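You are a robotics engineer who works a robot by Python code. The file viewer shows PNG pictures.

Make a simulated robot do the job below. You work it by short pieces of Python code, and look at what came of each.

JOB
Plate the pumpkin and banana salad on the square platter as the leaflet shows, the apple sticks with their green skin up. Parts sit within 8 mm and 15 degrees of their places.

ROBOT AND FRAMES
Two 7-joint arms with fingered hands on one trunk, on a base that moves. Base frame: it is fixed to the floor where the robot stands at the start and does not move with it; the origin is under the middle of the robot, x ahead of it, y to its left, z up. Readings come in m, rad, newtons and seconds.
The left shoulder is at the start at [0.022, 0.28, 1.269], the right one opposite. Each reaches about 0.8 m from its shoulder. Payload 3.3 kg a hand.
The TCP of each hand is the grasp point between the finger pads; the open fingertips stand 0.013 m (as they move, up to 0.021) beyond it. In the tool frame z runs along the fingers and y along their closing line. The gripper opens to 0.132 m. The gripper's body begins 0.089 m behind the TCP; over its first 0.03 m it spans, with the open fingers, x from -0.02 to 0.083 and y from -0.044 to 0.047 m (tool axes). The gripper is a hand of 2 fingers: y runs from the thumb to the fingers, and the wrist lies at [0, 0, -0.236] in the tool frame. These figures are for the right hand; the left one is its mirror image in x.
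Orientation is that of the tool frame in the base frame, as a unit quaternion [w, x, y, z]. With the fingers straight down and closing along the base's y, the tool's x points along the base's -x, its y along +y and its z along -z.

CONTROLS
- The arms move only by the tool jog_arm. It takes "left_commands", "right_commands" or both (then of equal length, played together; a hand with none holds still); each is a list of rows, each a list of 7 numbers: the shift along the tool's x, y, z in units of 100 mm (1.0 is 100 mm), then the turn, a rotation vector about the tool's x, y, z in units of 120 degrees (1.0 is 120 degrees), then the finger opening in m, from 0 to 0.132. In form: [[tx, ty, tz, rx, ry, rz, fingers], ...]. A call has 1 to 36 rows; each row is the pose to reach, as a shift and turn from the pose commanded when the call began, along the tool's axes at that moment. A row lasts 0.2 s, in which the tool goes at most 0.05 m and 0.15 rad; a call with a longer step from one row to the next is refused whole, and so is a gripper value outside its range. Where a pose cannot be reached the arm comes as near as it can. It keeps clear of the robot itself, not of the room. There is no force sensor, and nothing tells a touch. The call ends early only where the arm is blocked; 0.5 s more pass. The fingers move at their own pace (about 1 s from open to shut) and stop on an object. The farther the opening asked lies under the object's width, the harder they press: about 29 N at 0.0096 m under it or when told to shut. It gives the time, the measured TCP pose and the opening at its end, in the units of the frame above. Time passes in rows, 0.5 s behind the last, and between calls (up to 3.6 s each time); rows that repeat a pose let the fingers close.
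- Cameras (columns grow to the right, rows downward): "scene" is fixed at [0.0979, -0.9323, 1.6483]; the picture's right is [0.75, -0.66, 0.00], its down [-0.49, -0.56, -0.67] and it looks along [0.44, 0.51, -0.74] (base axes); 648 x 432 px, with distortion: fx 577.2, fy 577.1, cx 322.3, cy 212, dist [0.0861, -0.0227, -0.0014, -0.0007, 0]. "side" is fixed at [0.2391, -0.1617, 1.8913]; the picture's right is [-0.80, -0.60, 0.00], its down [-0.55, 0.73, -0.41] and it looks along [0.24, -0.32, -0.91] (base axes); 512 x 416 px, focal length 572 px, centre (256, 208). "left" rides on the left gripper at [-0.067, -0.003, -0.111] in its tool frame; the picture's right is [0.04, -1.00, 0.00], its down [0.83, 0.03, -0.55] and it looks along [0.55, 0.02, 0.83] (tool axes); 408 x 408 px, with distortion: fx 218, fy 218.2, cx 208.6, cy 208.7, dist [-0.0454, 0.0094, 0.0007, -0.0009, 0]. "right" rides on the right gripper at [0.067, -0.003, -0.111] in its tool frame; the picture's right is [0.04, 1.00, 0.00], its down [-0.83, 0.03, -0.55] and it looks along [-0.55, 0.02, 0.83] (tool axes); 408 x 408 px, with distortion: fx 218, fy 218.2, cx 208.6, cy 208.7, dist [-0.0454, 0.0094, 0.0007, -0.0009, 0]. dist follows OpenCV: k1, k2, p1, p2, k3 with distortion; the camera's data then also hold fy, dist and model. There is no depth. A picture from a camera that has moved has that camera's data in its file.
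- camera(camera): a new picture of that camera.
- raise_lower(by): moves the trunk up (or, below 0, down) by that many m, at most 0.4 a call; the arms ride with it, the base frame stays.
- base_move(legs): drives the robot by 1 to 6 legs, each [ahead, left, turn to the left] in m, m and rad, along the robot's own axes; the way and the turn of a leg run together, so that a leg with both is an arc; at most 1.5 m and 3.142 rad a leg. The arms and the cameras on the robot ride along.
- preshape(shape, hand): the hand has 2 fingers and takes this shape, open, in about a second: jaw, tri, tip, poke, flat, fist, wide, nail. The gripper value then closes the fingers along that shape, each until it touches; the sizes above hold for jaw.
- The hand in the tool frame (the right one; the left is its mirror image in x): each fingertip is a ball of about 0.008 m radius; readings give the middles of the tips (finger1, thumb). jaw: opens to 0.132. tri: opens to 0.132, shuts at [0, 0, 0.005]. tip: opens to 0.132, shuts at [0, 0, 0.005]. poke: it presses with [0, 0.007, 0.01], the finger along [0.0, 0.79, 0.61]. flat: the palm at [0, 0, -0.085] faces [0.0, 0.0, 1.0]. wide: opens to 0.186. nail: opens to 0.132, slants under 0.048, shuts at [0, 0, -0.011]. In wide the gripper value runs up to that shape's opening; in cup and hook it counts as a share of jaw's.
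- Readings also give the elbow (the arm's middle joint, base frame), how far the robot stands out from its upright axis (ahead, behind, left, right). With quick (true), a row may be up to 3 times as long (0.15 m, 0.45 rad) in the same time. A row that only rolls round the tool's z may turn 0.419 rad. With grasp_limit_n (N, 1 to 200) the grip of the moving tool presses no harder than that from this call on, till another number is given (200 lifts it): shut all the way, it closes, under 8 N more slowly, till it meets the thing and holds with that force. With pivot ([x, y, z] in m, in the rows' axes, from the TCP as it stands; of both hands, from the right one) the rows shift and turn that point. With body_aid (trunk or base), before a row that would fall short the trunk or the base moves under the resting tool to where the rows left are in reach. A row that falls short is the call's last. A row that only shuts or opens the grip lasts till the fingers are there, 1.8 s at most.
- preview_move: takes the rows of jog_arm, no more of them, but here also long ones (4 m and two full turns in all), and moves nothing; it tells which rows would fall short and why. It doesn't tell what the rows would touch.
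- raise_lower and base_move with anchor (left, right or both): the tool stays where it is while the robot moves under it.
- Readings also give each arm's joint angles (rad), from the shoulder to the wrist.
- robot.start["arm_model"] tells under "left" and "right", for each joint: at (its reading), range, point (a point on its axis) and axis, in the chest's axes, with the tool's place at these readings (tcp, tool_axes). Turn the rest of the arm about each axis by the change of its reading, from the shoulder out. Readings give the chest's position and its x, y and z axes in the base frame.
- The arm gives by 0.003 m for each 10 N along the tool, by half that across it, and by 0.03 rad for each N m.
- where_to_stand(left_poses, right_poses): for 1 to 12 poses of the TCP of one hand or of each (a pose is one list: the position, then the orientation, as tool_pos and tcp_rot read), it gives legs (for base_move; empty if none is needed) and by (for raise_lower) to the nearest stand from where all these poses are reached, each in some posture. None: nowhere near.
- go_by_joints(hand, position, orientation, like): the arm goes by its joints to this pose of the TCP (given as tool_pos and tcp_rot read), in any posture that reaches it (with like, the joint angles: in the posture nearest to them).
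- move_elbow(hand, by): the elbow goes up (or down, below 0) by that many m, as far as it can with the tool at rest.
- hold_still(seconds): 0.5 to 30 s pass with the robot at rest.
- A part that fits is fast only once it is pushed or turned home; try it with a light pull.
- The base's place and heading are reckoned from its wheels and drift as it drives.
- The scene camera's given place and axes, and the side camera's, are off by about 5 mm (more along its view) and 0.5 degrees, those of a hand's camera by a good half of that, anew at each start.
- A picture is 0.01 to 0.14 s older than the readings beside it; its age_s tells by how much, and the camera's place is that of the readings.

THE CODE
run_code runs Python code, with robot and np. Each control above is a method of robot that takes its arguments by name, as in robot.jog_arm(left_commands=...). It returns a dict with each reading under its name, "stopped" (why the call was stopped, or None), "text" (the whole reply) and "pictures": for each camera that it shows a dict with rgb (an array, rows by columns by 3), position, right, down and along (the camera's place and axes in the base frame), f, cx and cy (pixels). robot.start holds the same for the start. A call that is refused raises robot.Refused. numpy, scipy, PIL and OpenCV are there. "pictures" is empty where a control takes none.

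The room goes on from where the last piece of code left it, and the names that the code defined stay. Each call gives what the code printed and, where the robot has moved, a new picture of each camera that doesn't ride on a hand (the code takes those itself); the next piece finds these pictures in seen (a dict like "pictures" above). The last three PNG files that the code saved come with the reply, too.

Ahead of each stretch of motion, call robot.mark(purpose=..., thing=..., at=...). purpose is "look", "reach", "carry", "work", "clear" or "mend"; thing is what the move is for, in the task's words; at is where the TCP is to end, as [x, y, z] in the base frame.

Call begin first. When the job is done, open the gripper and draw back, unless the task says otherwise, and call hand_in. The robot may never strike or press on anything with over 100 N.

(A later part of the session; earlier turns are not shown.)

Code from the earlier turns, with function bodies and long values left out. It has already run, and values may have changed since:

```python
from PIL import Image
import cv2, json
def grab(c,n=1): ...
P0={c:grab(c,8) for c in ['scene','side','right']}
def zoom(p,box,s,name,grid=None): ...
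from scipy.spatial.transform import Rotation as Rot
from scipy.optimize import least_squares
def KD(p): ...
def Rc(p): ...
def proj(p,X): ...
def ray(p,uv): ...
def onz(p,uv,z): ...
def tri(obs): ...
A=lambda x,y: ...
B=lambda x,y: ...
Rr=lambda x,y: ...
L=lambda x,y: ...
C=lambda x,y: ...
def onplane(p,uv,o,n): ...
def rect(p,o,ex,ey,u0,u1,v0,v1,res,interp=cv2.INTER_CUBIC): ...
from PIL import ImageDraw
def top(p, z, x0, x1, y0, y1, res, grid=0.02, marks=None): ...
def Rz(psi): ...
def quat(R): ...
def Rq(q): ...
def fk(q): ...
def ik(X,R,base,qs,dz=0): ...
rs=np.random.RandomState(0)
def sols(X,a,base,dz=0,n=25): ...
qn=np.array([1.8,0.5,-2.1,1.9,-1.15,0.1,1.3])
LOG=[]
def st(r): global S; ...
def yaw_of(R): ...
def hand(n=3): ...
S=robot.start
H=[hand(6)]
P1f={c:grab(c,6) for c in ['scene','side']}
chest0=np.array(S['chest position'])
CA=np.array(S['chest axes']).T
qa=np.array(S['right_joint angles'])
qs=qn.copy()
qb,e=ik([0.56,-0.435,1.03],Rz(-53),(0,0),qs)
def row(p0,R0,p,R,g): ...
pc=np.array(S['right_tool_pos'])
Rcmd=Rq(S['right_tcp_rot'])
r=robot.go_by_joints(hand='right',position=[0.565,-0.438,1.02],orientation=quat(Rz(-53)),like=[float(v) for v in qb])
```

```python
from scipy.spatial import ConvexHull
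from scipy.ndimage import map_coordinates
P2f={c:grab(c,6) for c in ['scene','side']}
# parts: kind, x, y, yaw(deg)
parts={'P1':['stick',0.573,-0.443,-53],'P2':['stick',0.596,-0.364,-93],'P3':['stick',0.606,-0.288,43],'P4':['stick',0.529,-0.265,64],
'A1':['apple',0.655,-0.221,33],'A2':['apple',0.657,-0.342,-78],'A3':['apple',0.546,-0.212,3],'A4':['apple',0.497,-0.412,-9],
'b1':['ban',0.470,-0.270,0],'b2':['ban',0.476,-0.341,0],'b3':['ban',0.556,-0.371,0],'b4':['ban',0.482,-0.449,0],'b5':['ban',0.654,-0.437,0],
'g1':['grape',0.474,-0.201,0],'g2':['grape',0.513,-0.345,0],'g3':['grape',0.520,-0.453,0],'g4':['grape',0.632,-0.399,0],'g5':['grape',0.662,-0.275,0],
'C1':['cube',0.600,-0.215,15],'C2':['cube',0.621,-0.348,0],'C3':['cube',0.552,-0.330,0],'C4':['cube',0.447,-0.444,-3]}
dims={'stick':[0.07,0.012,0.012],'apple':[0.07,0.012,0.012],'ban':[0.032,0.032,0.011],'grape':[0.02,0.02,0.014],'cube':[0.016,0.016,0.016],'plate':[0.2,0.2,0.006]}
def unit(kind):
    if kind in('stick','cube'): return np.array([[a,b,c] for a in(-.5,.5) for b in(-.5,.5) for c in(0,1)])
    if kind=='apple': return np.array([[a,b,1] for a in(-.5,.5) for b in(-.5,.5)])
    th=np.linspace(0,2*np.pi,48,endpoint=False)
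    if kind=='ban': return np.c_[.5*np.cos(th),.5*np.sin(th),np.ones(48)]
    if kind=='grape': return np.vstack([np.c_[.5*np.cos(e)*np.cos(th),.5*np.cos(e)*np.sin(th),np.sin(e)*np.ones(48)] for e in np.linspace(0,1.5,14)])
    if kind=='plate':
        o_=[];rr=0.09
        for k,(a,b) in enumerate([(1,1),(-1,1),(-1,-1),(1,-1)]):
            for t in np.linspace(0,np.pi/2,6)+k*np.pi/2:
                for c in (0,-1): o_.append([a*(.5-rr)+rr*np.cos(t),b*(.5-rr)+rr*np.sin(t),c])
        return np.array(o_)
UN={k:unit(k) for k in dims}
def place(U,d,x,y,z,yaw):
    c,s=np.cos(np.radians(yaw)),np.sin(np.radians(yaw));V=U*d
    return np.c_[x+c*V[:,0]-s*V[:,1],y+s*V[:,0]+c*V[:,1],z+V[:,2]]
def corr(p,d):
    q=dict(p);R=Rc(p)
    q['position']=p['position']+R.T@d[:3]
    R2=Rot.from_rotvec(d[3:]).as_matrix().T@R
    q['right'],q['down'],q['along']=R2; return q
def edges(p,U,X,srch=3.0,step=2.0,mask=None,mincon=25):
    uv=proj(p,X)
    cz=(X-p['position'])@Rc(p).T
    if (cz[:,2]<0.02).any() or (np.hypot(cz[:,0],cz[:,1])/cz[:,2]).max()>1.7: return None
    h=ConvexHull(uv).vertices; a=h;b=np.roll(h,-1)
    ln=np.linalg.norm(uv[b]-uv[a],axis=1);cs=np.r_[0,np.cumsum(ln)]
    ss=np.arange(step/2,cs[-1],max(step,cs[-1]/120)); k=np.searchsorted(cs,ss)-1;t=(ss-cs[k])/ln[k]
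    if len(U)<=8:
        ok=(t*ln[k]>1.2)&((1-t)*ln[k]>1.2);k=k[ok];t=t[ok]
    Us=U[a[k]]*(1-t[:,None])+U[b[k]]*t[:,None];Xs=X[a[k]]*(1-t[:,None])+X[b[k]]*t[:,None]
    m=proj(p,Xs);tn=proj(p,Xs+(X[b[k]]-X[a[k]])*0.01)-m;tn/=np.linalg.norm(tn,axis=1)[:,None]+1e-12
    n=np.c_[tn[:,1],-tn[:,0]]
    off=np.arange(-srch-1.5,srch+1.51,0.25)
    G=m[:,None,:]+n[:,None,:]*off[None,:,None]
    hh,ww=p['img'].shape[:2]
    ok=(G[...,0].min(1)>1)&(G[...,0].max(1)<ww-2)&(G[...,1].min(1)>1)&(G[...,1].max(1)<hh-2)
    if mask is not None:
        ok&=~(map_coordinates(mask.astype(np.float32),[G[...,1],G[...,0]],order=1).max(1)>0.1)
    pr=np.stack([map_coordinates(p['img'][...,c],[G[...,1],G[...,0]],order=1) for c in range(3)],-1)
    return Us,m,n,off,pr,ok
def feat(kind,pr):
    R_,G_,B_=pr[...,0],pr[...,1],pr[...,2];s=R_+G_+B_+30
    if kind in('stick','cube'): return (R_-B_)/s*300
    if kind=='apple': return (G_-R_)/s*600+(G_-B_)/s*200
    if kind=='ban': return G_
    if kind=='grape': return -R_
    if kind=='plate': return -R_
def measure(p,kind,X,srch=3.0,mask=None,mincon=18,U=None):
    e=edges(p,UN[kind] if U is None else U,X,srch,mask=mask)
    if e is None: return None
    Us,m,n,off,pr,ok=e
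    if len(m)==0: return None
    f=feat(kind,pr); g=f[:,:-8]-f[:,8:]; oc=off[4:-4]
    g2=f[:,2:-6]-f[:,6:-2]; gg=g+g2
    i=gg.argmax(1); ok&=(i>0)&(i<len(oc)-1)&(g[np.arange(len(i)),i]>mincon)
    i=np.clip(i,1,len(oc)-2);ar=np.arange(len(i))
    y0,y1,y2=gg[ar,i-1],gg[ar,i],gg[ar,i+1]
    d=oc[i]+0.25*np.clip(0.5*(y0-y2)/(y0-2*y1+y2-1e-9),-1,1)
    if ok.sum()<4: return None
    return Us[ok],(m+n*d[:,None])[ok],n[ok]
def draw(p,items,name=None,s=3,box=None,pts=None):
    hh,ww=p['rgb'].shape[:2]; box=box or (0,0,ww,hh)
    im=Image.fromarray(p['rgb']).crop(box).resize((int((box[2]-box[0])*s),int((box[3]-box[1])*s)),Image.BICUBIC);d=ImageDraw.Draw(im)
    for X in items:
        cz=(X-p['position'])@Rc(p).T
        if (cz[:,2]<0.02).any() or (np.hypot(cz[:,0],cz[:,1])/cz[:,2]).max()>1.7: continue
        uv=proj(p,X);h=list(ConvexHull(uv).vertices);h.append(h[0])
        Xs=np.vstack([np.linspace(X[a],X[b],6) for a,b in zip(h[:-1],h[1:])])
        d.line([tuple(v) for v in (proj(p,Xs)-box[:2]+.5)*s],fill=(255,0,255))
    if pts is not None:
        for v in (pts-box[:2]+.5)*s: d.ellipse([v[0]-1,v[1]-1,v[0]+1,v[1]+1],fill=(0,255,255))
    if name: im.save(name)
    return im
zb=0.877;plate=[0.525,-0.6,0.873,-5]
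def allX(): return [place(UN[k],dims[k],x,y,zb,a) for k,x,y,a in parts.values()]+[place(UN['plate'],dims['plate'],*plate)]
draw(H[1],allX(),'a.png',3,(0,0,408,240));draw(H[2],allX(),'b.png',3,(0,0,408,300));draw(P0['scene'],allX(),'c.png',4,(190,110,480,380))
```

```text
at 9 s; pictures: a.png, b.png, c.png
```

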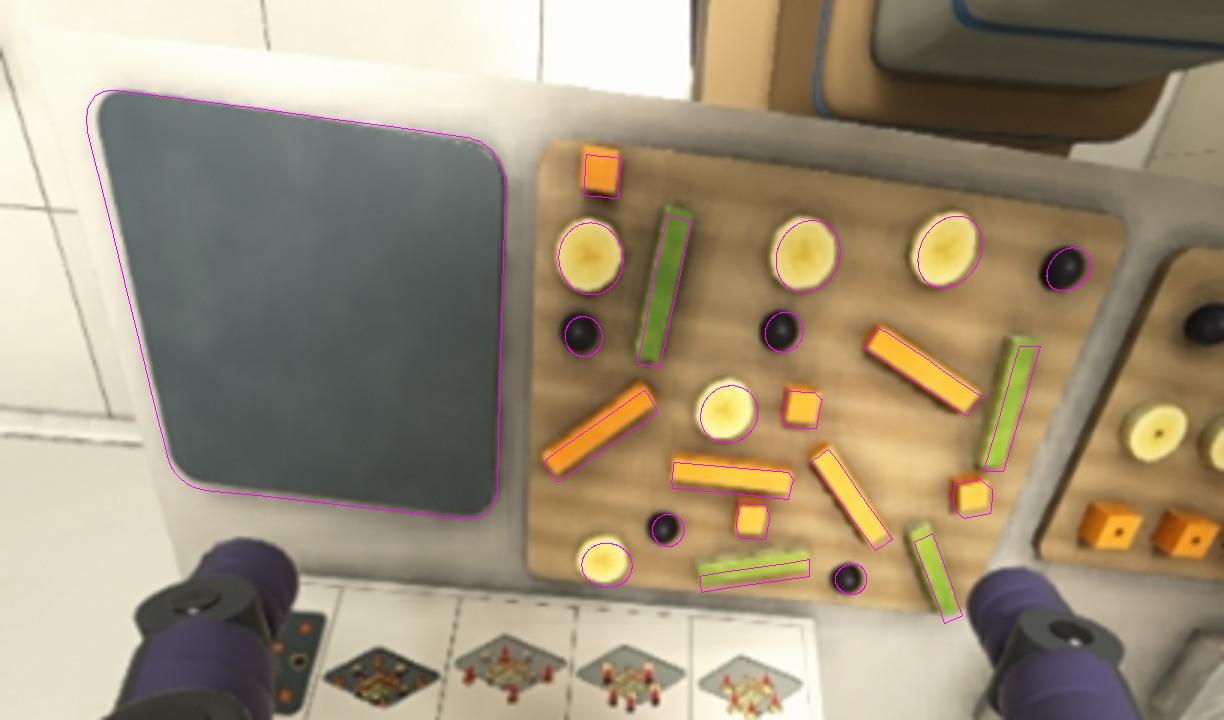

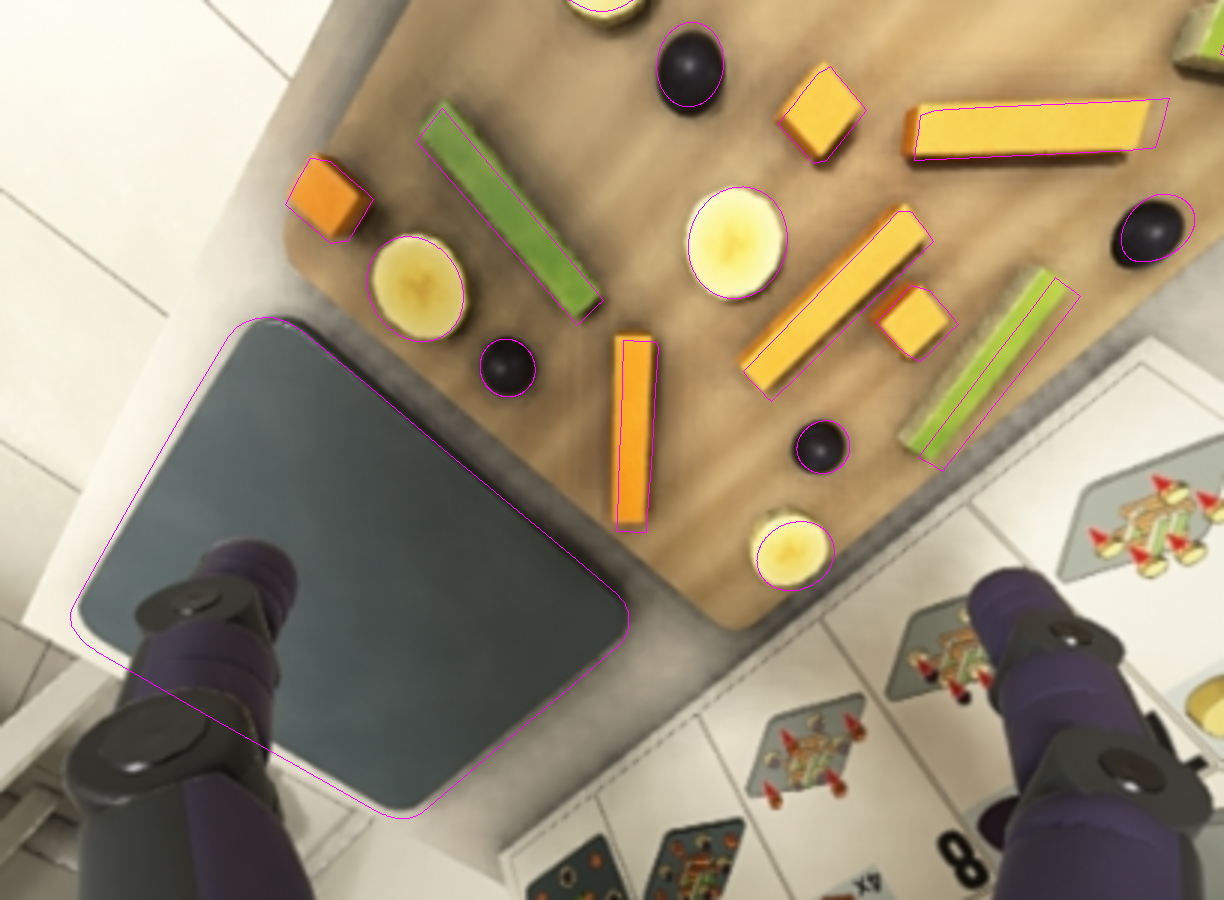

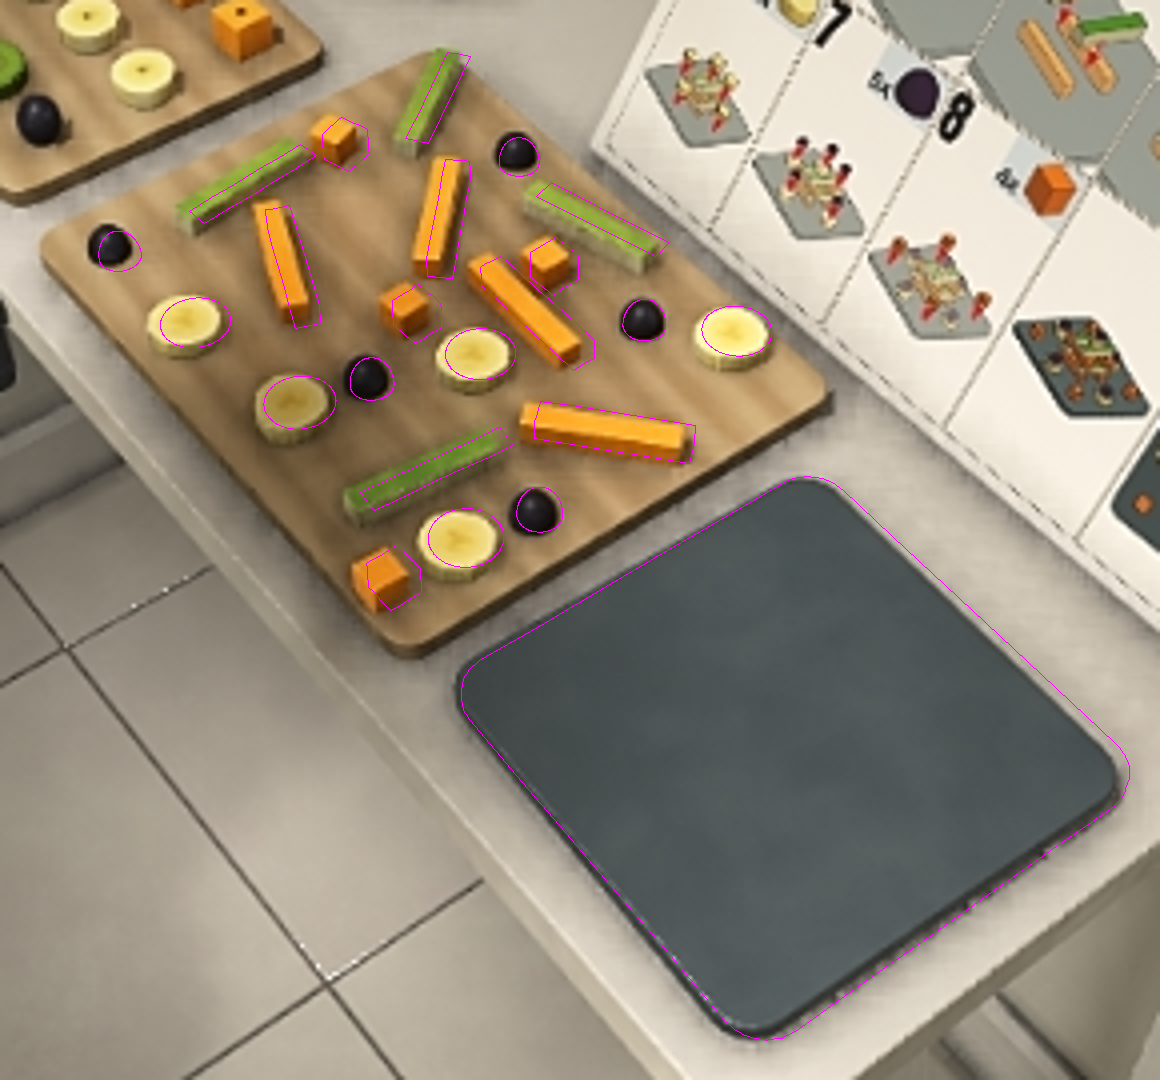

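```python
import time
from scipy.sparse import lil_matrix
def fmask(p):
    # rough mask of the fingers in a hand picture, from tip readings
    m=np.zeros((408,408),np.uint8)
    for tp,sg in zip(p['tips'],(1,-1)):
        pts_=[(tp,0.0115),(tp+[0,0.0,-0.018],0.016),(np.array([0,(tp[1]+sg*0.05)/2+sg*0.008,-0.04]),0.022),(np.array([0,sg*0.045,-0.075]),0.028)]
        Xs=[]
        for c,r_ in pts_:
            v=rs.randn(200,3);v/=np.linalg.norm(v,axis=1)[:,None];Xs.append(p['tcp']+(c+v*r_)@p['R'].T)
        for a,b in zip(Xs[:-1],Xs[1:]):
            X=np.vstack([a,b]);cz=(X-p['position'])@Rc(p).T;X=X[np.hypot(cz[:,0],cz[:,1])<2.2*cz[:,2]]
            cv2.fillConvexPoly(m,cv2.convexHull(proj(p,X).astype(np.int32)),1)
    return m>0
ms=np.zeros((416,512),np.uint8);cv2.fillPoly(ms,[np.array([[258,250],[275,236],[335,214],[512,180],[512,416],[245,416]])],1)
views=[dict(p=P0['scene'],cam='scene',mask=None,skip=[]),dict(p=P0['side'],cam='side',mask=ms>0,skip=[])]
for i in (0,1,2): views.append(dict(p=H[i],cam='hand',mask=fmask(H[i]),skip=[],pre=(i==0)))
cal={'scene':np.zeros(6),'side':np.zeros(6),'hand':np.zeros(6)}
for v in views: v['d']=np.zeros(6)
def vp(v): return corr(corr(v['p'],cal[v['cam']]),v['d'])
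def BA(srch,iters=2,verbose=True):
    global zb,plate
    names=list(parts)
    for it in range(iters):
        obs=[]
        for vi,v in enumerate(views):
            p=vp(v)
            for k in names+['plate']:
                if k in v['skip']: continue
                if k=='plate': kind='plate';X=place(UN[kind],dims[kind],*plate)
                else: kind,x,y,a=parts[k];X=place(UN[kind],dims[kind],x,y,zb,a)
                m=measure(p,kind,X,srch,v['mask'])
                if m: obs.append((vi,k,kind)+m)
        def pack():
            return np.r_[np.ravel([parts[k][1:] for k in names]),zb,plate,dims['stick'],dims['apple'][:2],dims['ban'][1:],dims['grape'][1:],dims['cube'][0],dims['plate'][1:],cal['scene'],cal['side'],cal['hand'],np.ravel([v['d'] for v in views])]
        def unpack(z):
            global zb,plate
            i=0
            for k in names: parts[k][1:]=list(z[i:i+3]);i+=3
            zb=z[i];plate=list(z[i+1:i+5]);i+=5
            dims['stick']=list(z[i:i+3]);dims['apple']=[z[i+3],z[i+4],z[i+2]];i+=5
            dims['ban']=[z[i],z[i],z[i+1]];dims['grape']=[z[i+2],z[i+2],z[i+3]];dims['cube']=[z[i+4]]*3;dims['plate']=[z[i+5],z[i+5],z[i+6]];i+=7
            for c in('scene','side','hand'): cal[c]=z[i:i+6].copy();i+=6
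            for v in views: v['d']=z[i:i+6].copy();i+=6
        z0=pack()
        def res(z,split=False):
            unpack(z);ps=[vp(v) for v in views];XX=[[] for v in views];MM=[[] for v in views];NN=[[] for v in views]
            for vi,k,kind,Us,m,n in obs:
                X=place(Us,dims[kind],*plate) if k=='plate' else place(Us,dims[kind],parts[k][1],parts[k][2],zb,parts[k][3])
                XX[vi].append(X);MM[vi].append(m);NN[vi].append(n)
            out=[((proj(ps[vi],np.vstack(XX[vi]))-np.vstack(MM[vi]))*np.vstack(NN[vi])).sum(1) for vi in range(len(views))]
            if split: return out
            out=np.concatenate(out); out=np.sign(out)*np.sqrt(2*0.16*(np.sqrt(1+out**2/0.16)-1))/1.0
            pri=[cal['scene']/np.r_[[.006]*3,[.009]*3],cal['side']/np.r_[[.006]*3,[.009]*3],cal['hand']/np.r_[[.002]*3,[.004]*3]]
            for v in views: pri.append(v['d']/(np.r_[[1e-5]*6] if v['cam']!='hand' else np.r_[[.004]*3,[.005]*3] if v.get('pre') else np.r_[[.0004]*3,[.0015]*3]))
            pri.append([parts[k][3]/10 for k in names if parts[k][0] in('ban','grape')]);pri.append([(dims['plate'][2]-0.006)/0.003,(dims['ban'][2]-0.011)/0.004])
            return np.r_[out,np.concatenate(pri)]
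        s=least_squares(res,z0,x_scale='jac',max_nfev=8); r_=res(s.x,True)
    if verbose:
        print('rms',[round(float(np.median(np.abs(a))),2) for a in r_],[len(a) for a in r_]);print('zb',zb,'plate',np.array(plate));print({k:np.round(np.array(v)*1000,1) for k,v in dims.items()});print(cal);print(np.array([v['d'] for v in views[2:]]))
    return obs,s
t0=time.time();BA(6,2,False);print(time.time()-t0);BA(3,1,False);obs,s_=BA(2,2)
for k,v in parts.items(): print(k,np.array(v[1:]))
def pts_of(vi): return np.vstack([o_[4] for o_ in obs if o_[0]==vi])
draw(vp(views[3]),allX(),'a.png',3,(0,0,408,240));draw(vp(views[4]),allX(),'b.png',3,(0,0,408,300),pts_of(4));draw(vp(views[0]),allX(),'c.png',4,(190,110,480,380))
```

```text
5.700535774230957
rms [0.24, 0.18, 0.24, 0.2, 0.21] [669, 709, 540, 750, 856]
zb 0.8692416396691093 plate [ 0.5253 -0.602   0.8641 -5.7455]
{'stick': array([73.9, 16. , 11.2]), 'apple': array([72.5, 13.9, 11.2]), 'ban': array([32.7, 32.7,  9.4]), 'grape': array([21.3, 21.3, 12.7]), 'cube': array([17.7, 17.7, 17.7]), 'plate': array([200.2, 200.2,   6.1])}
{'scene': array([ 0.0007,  0.0044,  0.0053, -0.0022,  0.0041, -0.0035]), 'side': array([ 0.0004,  0.004 , -0.0088, -0.0001,  0.0041,  0.0014]), 'hand': array([-0.001 ,  0.0017,  0.001 ,  0.0035,  0.0013,  0.0001])}
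[[ 0.0013 -0.0017  0.      0.0009  0.0014  0.0003]
 [ 0.      0.      0.0001  0.0006  0.0002  0.    ]
 [-0.0001  0.0001 -0.0001 -0.0002 -0.0001 -0.    ]]
P1 [  0.5716  -0.4449 -51.922 ]
P2 [  0.5955  -0.3642 -94.6501]
P3 [ 0.6055 -0.2886 42.0107]
P4 [ 0.5302 -0.2633 63.8001]
A1 [ 0.655  -0.2203 33.4015]
A2 [  0.6562  -0.3425 -78.7583]
A3 [ 0.5458 -0.2107  3.9565]
A4 [  0.495   -0.4124 -10.7152]
b1 [ 0.4694 -0.2698 -0.0324]
b2 [ 0.4755 -0.342   0.1615]
b3 [ 0.5562 -0.3728  0.1925]
b4 [ 0.4815 -0.4511 -0.7945]
b5 [ 0.6548 -0.4402 -0.0025]
g1 [ 0.4744 -0.2002 -1.2448]
g2 [ 0.5144 -0.3467 -0.9689]
g3 [ 0.5198 -0.4562 -0.0926]
g4 [ 0.6343 -0.4022 -0.0159]
g5 [ 0.6659 -0.2759 -0.7231]
C1 [ 0.5992 -0.2145 14.4167]
C2 [ 0.6216 -0.3491 -3.1563]
C3 [ 0.5515 -0.3295  4.4886]
C4 [ 0.4455 -0.4462 -6.7273]
at 9 s; pictures: a.png, b.png, c.png
```

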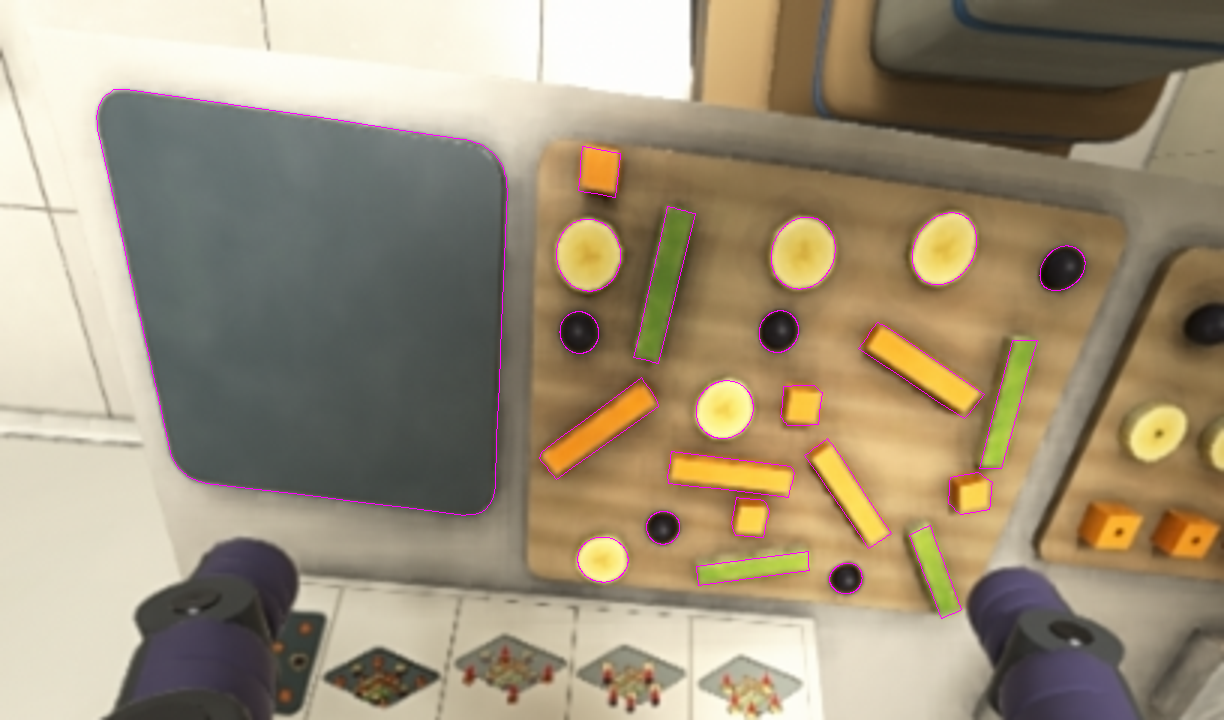

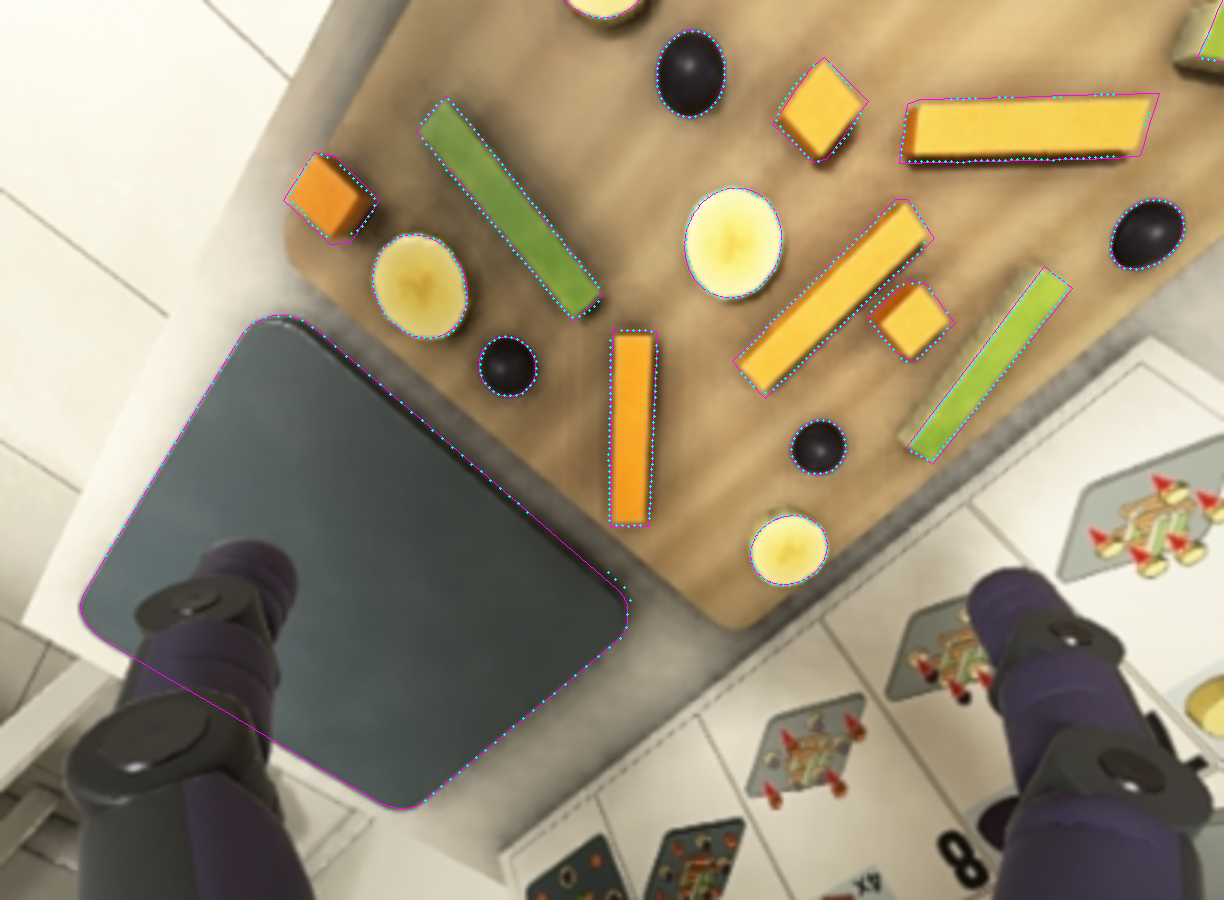

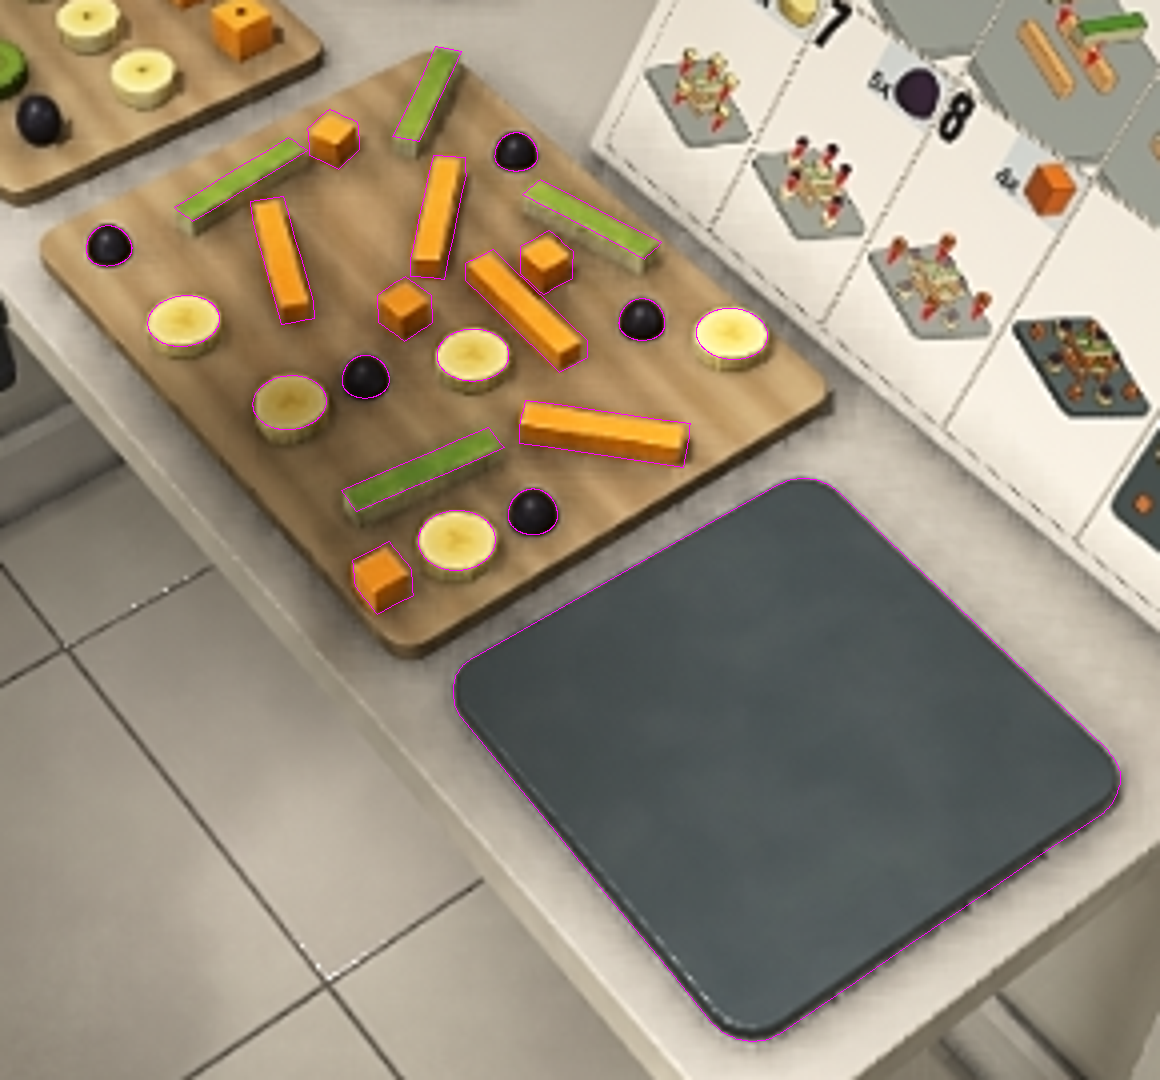

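```python
def sphere(c,r,n=600):
    i=np.arange(n)+.5;ph=np.arccos(1-2*i/n);th=np.pi*(1+5**.5)*i
    return np.array(c)+r*np.c_[np.cos(th)*np.sin(ph),np.sin(th)*np.sin(ph),np.cos(ph)]
def tipsX(p,r=0.008): return [sphere(p['tcp']+p['R']@t,r) for t in p['tips']]
ims=[]
for p in (H[1],corr(H[1],cal['hand'])):
    ims.append(np.hstack([np.array(draw(p,tipsX(p),None,9,(40,165,120,245))),np.array(draw(p,tipsX(p),None,9,(305,170,385,250)))]))
Image.fromarray(np.vstack(ims)).save('a.png')
for h in H: print(h['R'].T@(h['position']-h['tcp']),(Rc(h)@h['R']).round(4).ravel())
zoom(P1f['scene'],(240,0,380,140),7,'b.png')
```

```text
[ 0.0681 -0.0022 -0.1094] [ 0.04    0.9992 -0.0009 -0.8337  0.0329 -0.5512 -0.5508  0.0228  0.8343]
[ 0.0673 -0.0016 -0.1093] [ 0.0404  0.9992 -0.0004 -0.8321  0.0334 -0.5536 -0.5531  0.0227  0.8328]
[ 0.0665 -0.0028 -0.1086] [ 0.0422  0.9991 -0.0001 -0.8335  0.0352 -0.5513 -0.5508  0.0233  0.8343]
at 9 s; pictures: a.png, b.png
```

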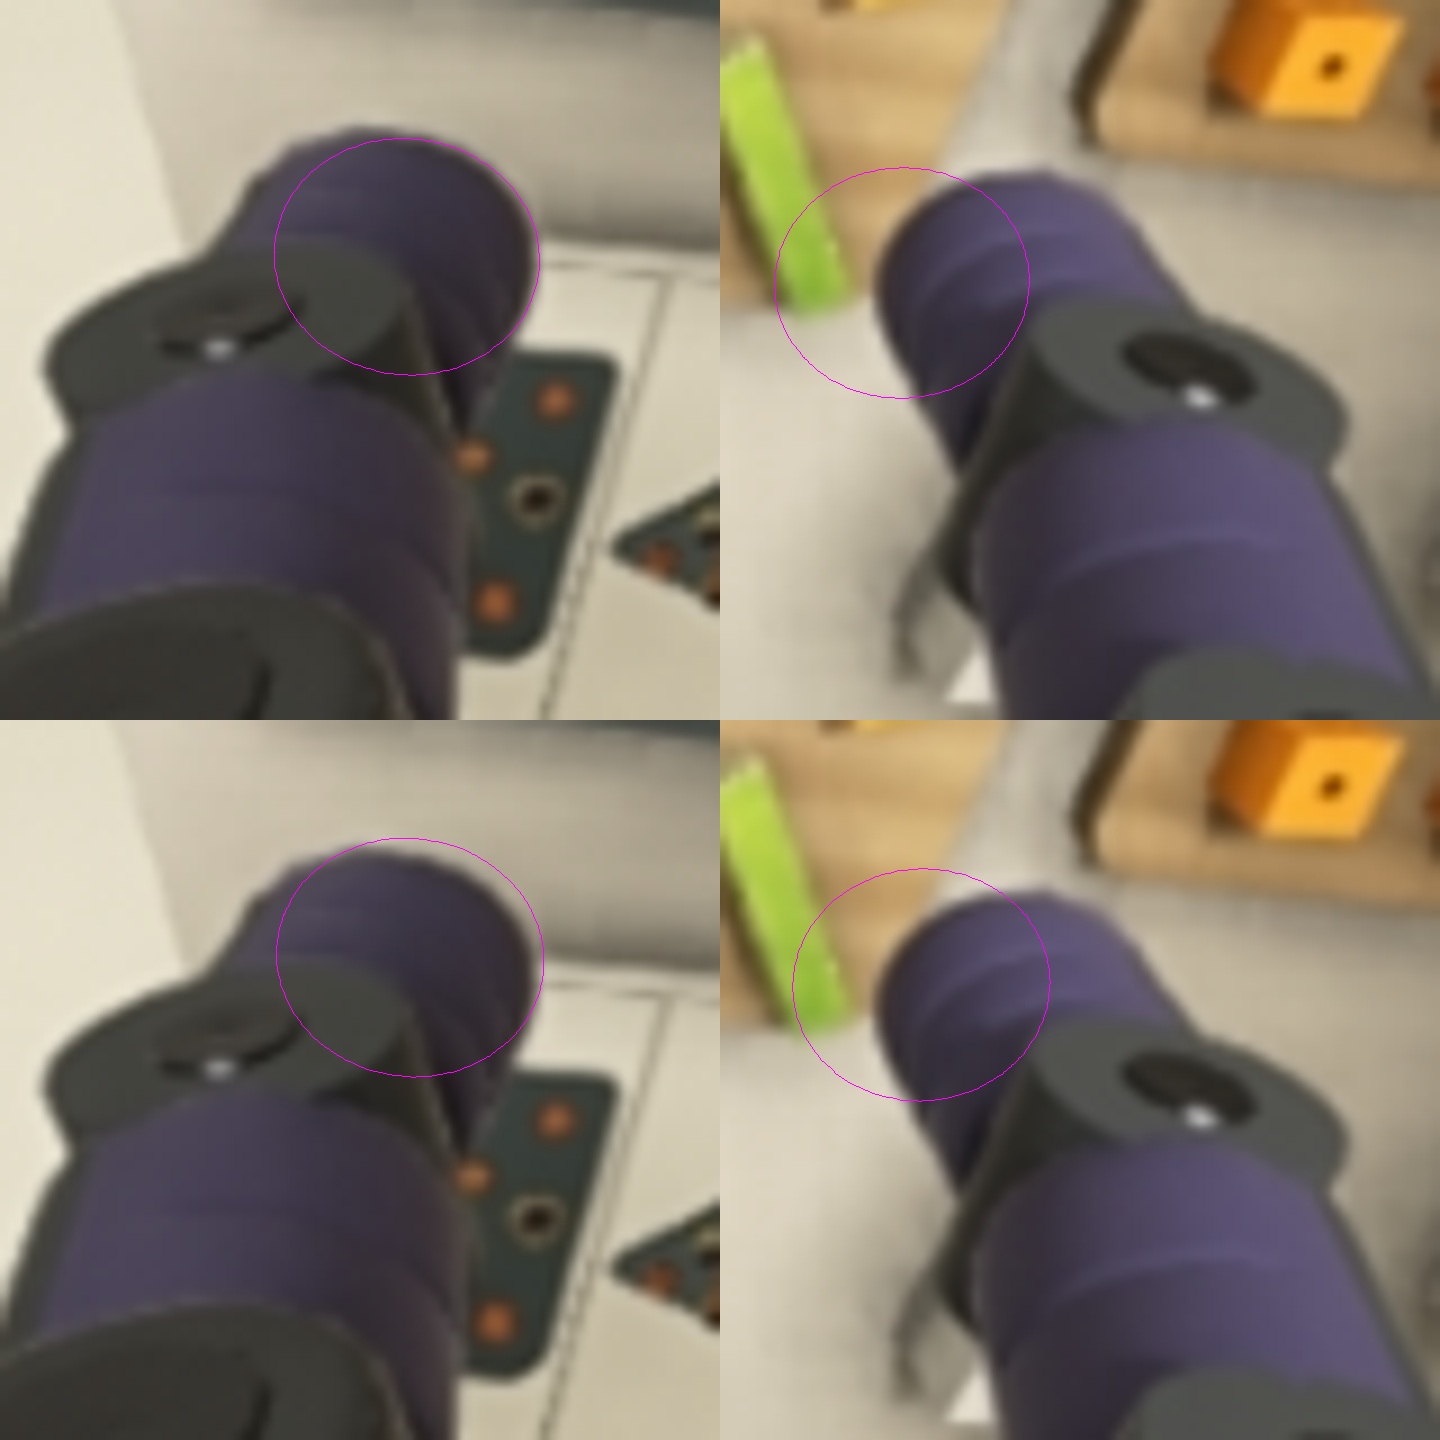

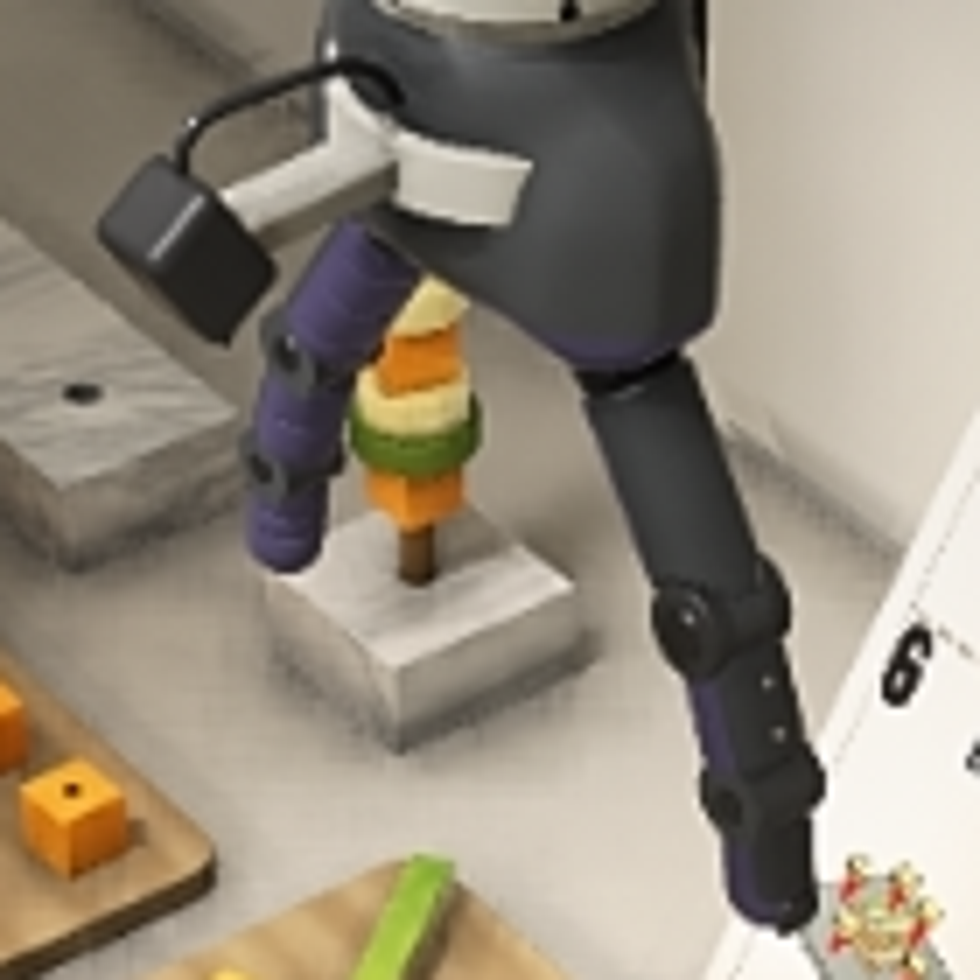

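```python
def tipcrop(pf,cam,h,sz=16,s=12):
    p=corr(pf[cam],cal[cam]);out=[]
    for X in tipsX(h):
        u,v=proj(p,X.mean(0))[0].round().astype(int)
        out.append(np.array(draw(p,[X],None,s,(u-sz,v-sz,u+sz,v+sz))))
    return np.hstack(out)
Image.fromarray(np.vstack([np.hstack([tipcrop(pf,c,h) for c in('scene','side')]) for pf,h in((P0,H[0]),(P1f,H[1]),(P2f,H[2]))])).save('a.png')
```

```text
at 9 s; pictures: a.png
```

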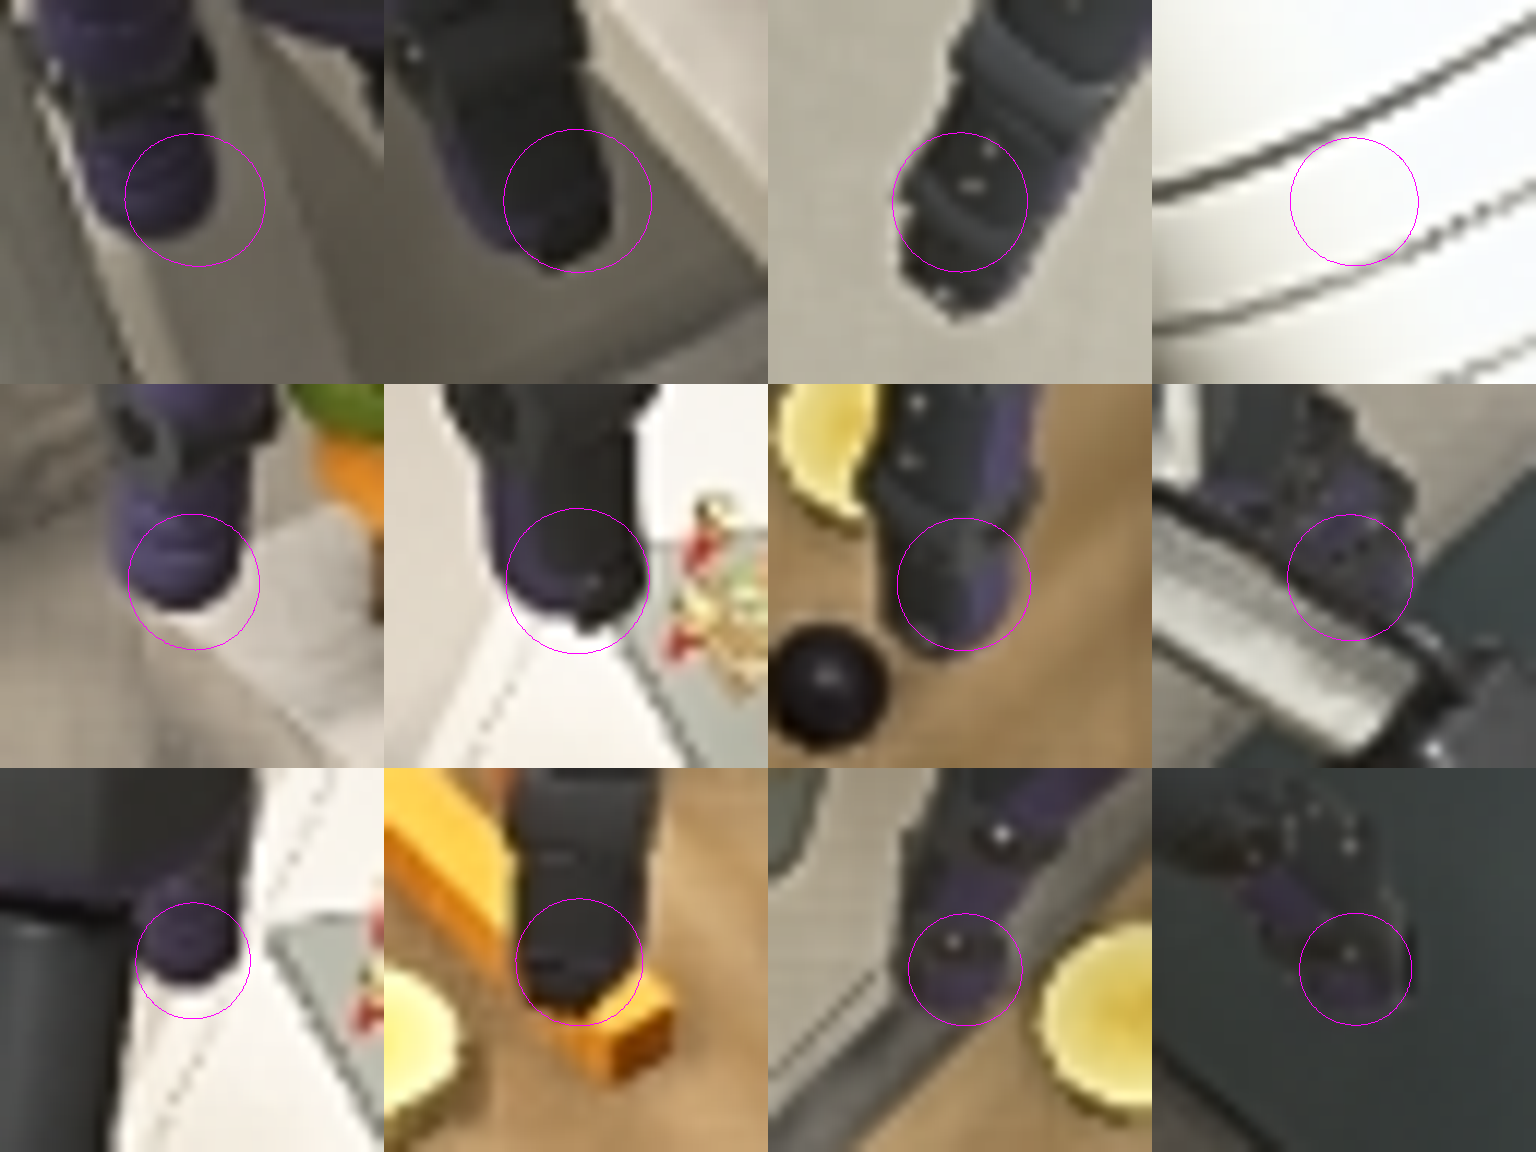

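```python
cur=np.array([0.565,-0.438,1.02,-53.,0.132])  # commanded x,y,z,yaw,gap
def ease(u): u=np.clip(u,0,1); return 0.5-0.5*np.cos(np.pi*u)
def blend(start,moves):
    n=int(np.ceil(max(a+b for a,b,_ in moves)-1e-9))
    return np.array([start+sum(ease((i-a)/b)*np.array(d,float) for a,b,d in moves) for i in range(1,n+1)])
def rows_of(W,c=None):
    c=cur if c is None else c
    return [row(c[:3],Rz(c[3]),w[:3],Rz(w[3]),float(np.clip(w[4],0,0.132))) for w in W]
def run(W,check=True,**kw):
    global cur
    W=np.array(W,float);D=np.diff(np.vstack([cur,W]),axis=0)
    assert len(W)<=36,len(W)
    assert np.linalg.norm(D[:,:3],axis=1).max()<0.0499 and np.abs(D[:,3]).max()<8.58,(np.linalg.norm(D[:,:3],axis=1).max(),np.abs(D[:,3]).max())
    rows=rows_of(W)
    if check:
        t=robot.preview_move(right_commands=rows)['text']
        if 'fall short' in t: print(t); raise RuntimeError('short')
    r=robot.jog_arm(right_commands=rows,**kw)
    cur=W[-1].copy(); st(r)
    print('   rows',len(W),'err mm',((np.array(r['right_tool_pos'])-cur[:3])*1000).round(1),'trunk',r['chest position'][2])
    if r['stopped']: print(r['text']); raise RuntimeError('stopped')
    return r
tg=np.array([0.5716,-0.4449,0.93,-52,0.034]);d=tg-cur
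W=blend(cur,[(0,6,d*[1,1,1,1,0]),(0,5,d*[0,0,0,0,1])])
print(robot.preview_move(right_commands=rows_of(W))['text'])
robot.mark(purpose='reach',thing='pumpkin stick',at=[0.5716,-0.4449,0.885])
r=run(W,check=False)
H.append(hand(6));P3f={c:grab(c,6) for c in ['scene','side']}
Image.fromarray(H[-1]['rgb']).resize((1020,1020),Image.BICUBIC).save('a.png')
h=H[-1];print(h['R'].T@(h['position']-h['tcp']))
```

```text
every row is in reach
right fingertips at the last pose, as now bent (base frame): [[0.63, -0.399, 0.925], [0.513, -0.491, 0.925]]
t 10.4 stopped None pos [0.5711, -0.4443, 0.9288] yaw -52.1 tilt 0.49 gap 0.0584 tips [[0.0002, 0.0322, 0.0043], [0.0008, -0.043, 0.0047]] q [1.648, 0.822, -2.14, 1.752, -1.058, -0.04, 1.813]
   rows 6 err mm [-0.5  0.6 -1.2] trunk 1.3361
[ 0.066  -0.004  -0.1109]
at 11 s; pictures: scene, side, a.png
```

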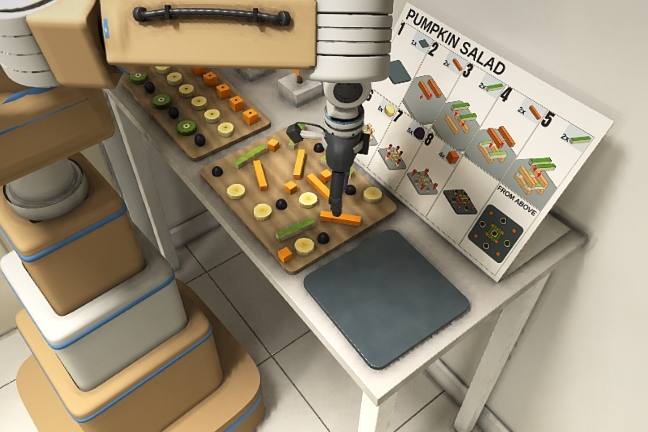

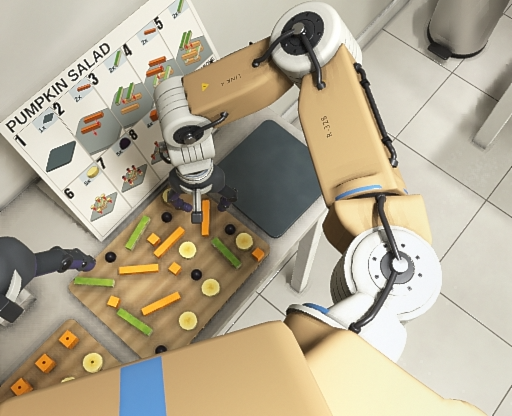

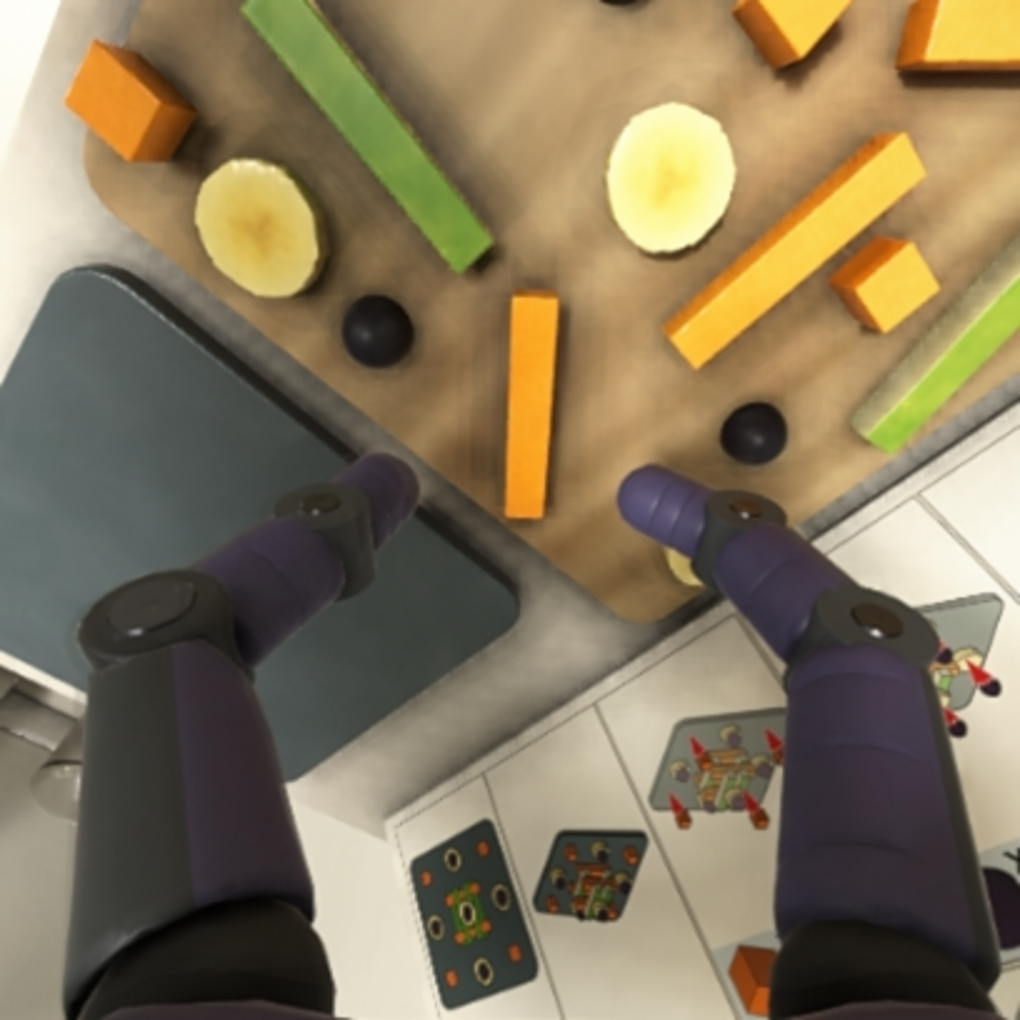

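```python
print(r['text'])
pv=robot.preview_move(right_commands=[[0,0,0,0,0,0,0.034]]);print(pv)
c_=robot.camera(camera='right');print(c_['text'],c_['taken'])
h2=hand(4)
print(h2['position'],H[-1]['position'],np.abs(h2['img']-H[-1]['img']).mean())
Image.fromarray(h2['rgb']).resize((1020,1020),Image.BICUBIC).save('a.png')
```

```text
t: 10.4
left_tool_pos: [0.4882, -0.1294, 1.3312]
left_tcp_rot: [-0.001, 0.0, 1.0, 0.001]
left_finger_gap: 0.132
left_shape: jaw
left_fingertips: [[-0.0005, 0.0737, 0.0055], [-0.0006, -0.0749, 0.0054]]
left_joint angles: [2.852, -0.309, -2.157, 1.337, -0.422, 1.37, -0.972]
left_elbow: [0.3226, 0.0825, 1.5916]
right_tool_pos: [0.5711, -0.4443, 0.9288]
right_tcp_rot: [-0.003, 0.439, 0.899, -0.003]
right_finger_gap: 0.0584
right_shape: jaw
right_fingertips: [[0.0002, 0.0322, 0.0043], [0.0008, -0.043, 0.0047]]
right_joint angles: [1.648, 0.822, -2.14, 1.752, -1.058, -0.04, 1.813]
right_elbow: [0.444, -0.5637, 1.3386]
right joints allow a turn about the tool's z of: [1.222, -4.887]
trunk travel left (down, up): [-0.62, 0.141]
robot x, y, heading: [0.2079, -0.0867, 0.003]
stands out: [0.421, 0.295, 0.343, 0.555]
chest position: [0.2125, -0.0899, 1.3361]
chest axes: [[1.0, 0.0002, -0.0067], [-0.0002, 1.0, 0.002], [0.0067, -0.002, 1.0]]
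{'stopped': None, 'text': 'every row is in reach\nright fingertips at the last pose, as now bent (base frame): [[0.592, -0.429, 0.925], [0.548, -0.463, 0.925]]', 'every row is in reach': '', 'right fingertips at the last pose, as now bent (base frame)': [[0.592, -0.429, 0.925], [0.548, -0.463, 0.925]], 'pictures': {}}
taken 
[ 0.5282 -0.3944  1.0399] [ 0.5282 -0.3944  1.0399] 1.297363
at 11 s; pictures: scene, side, a.png
```

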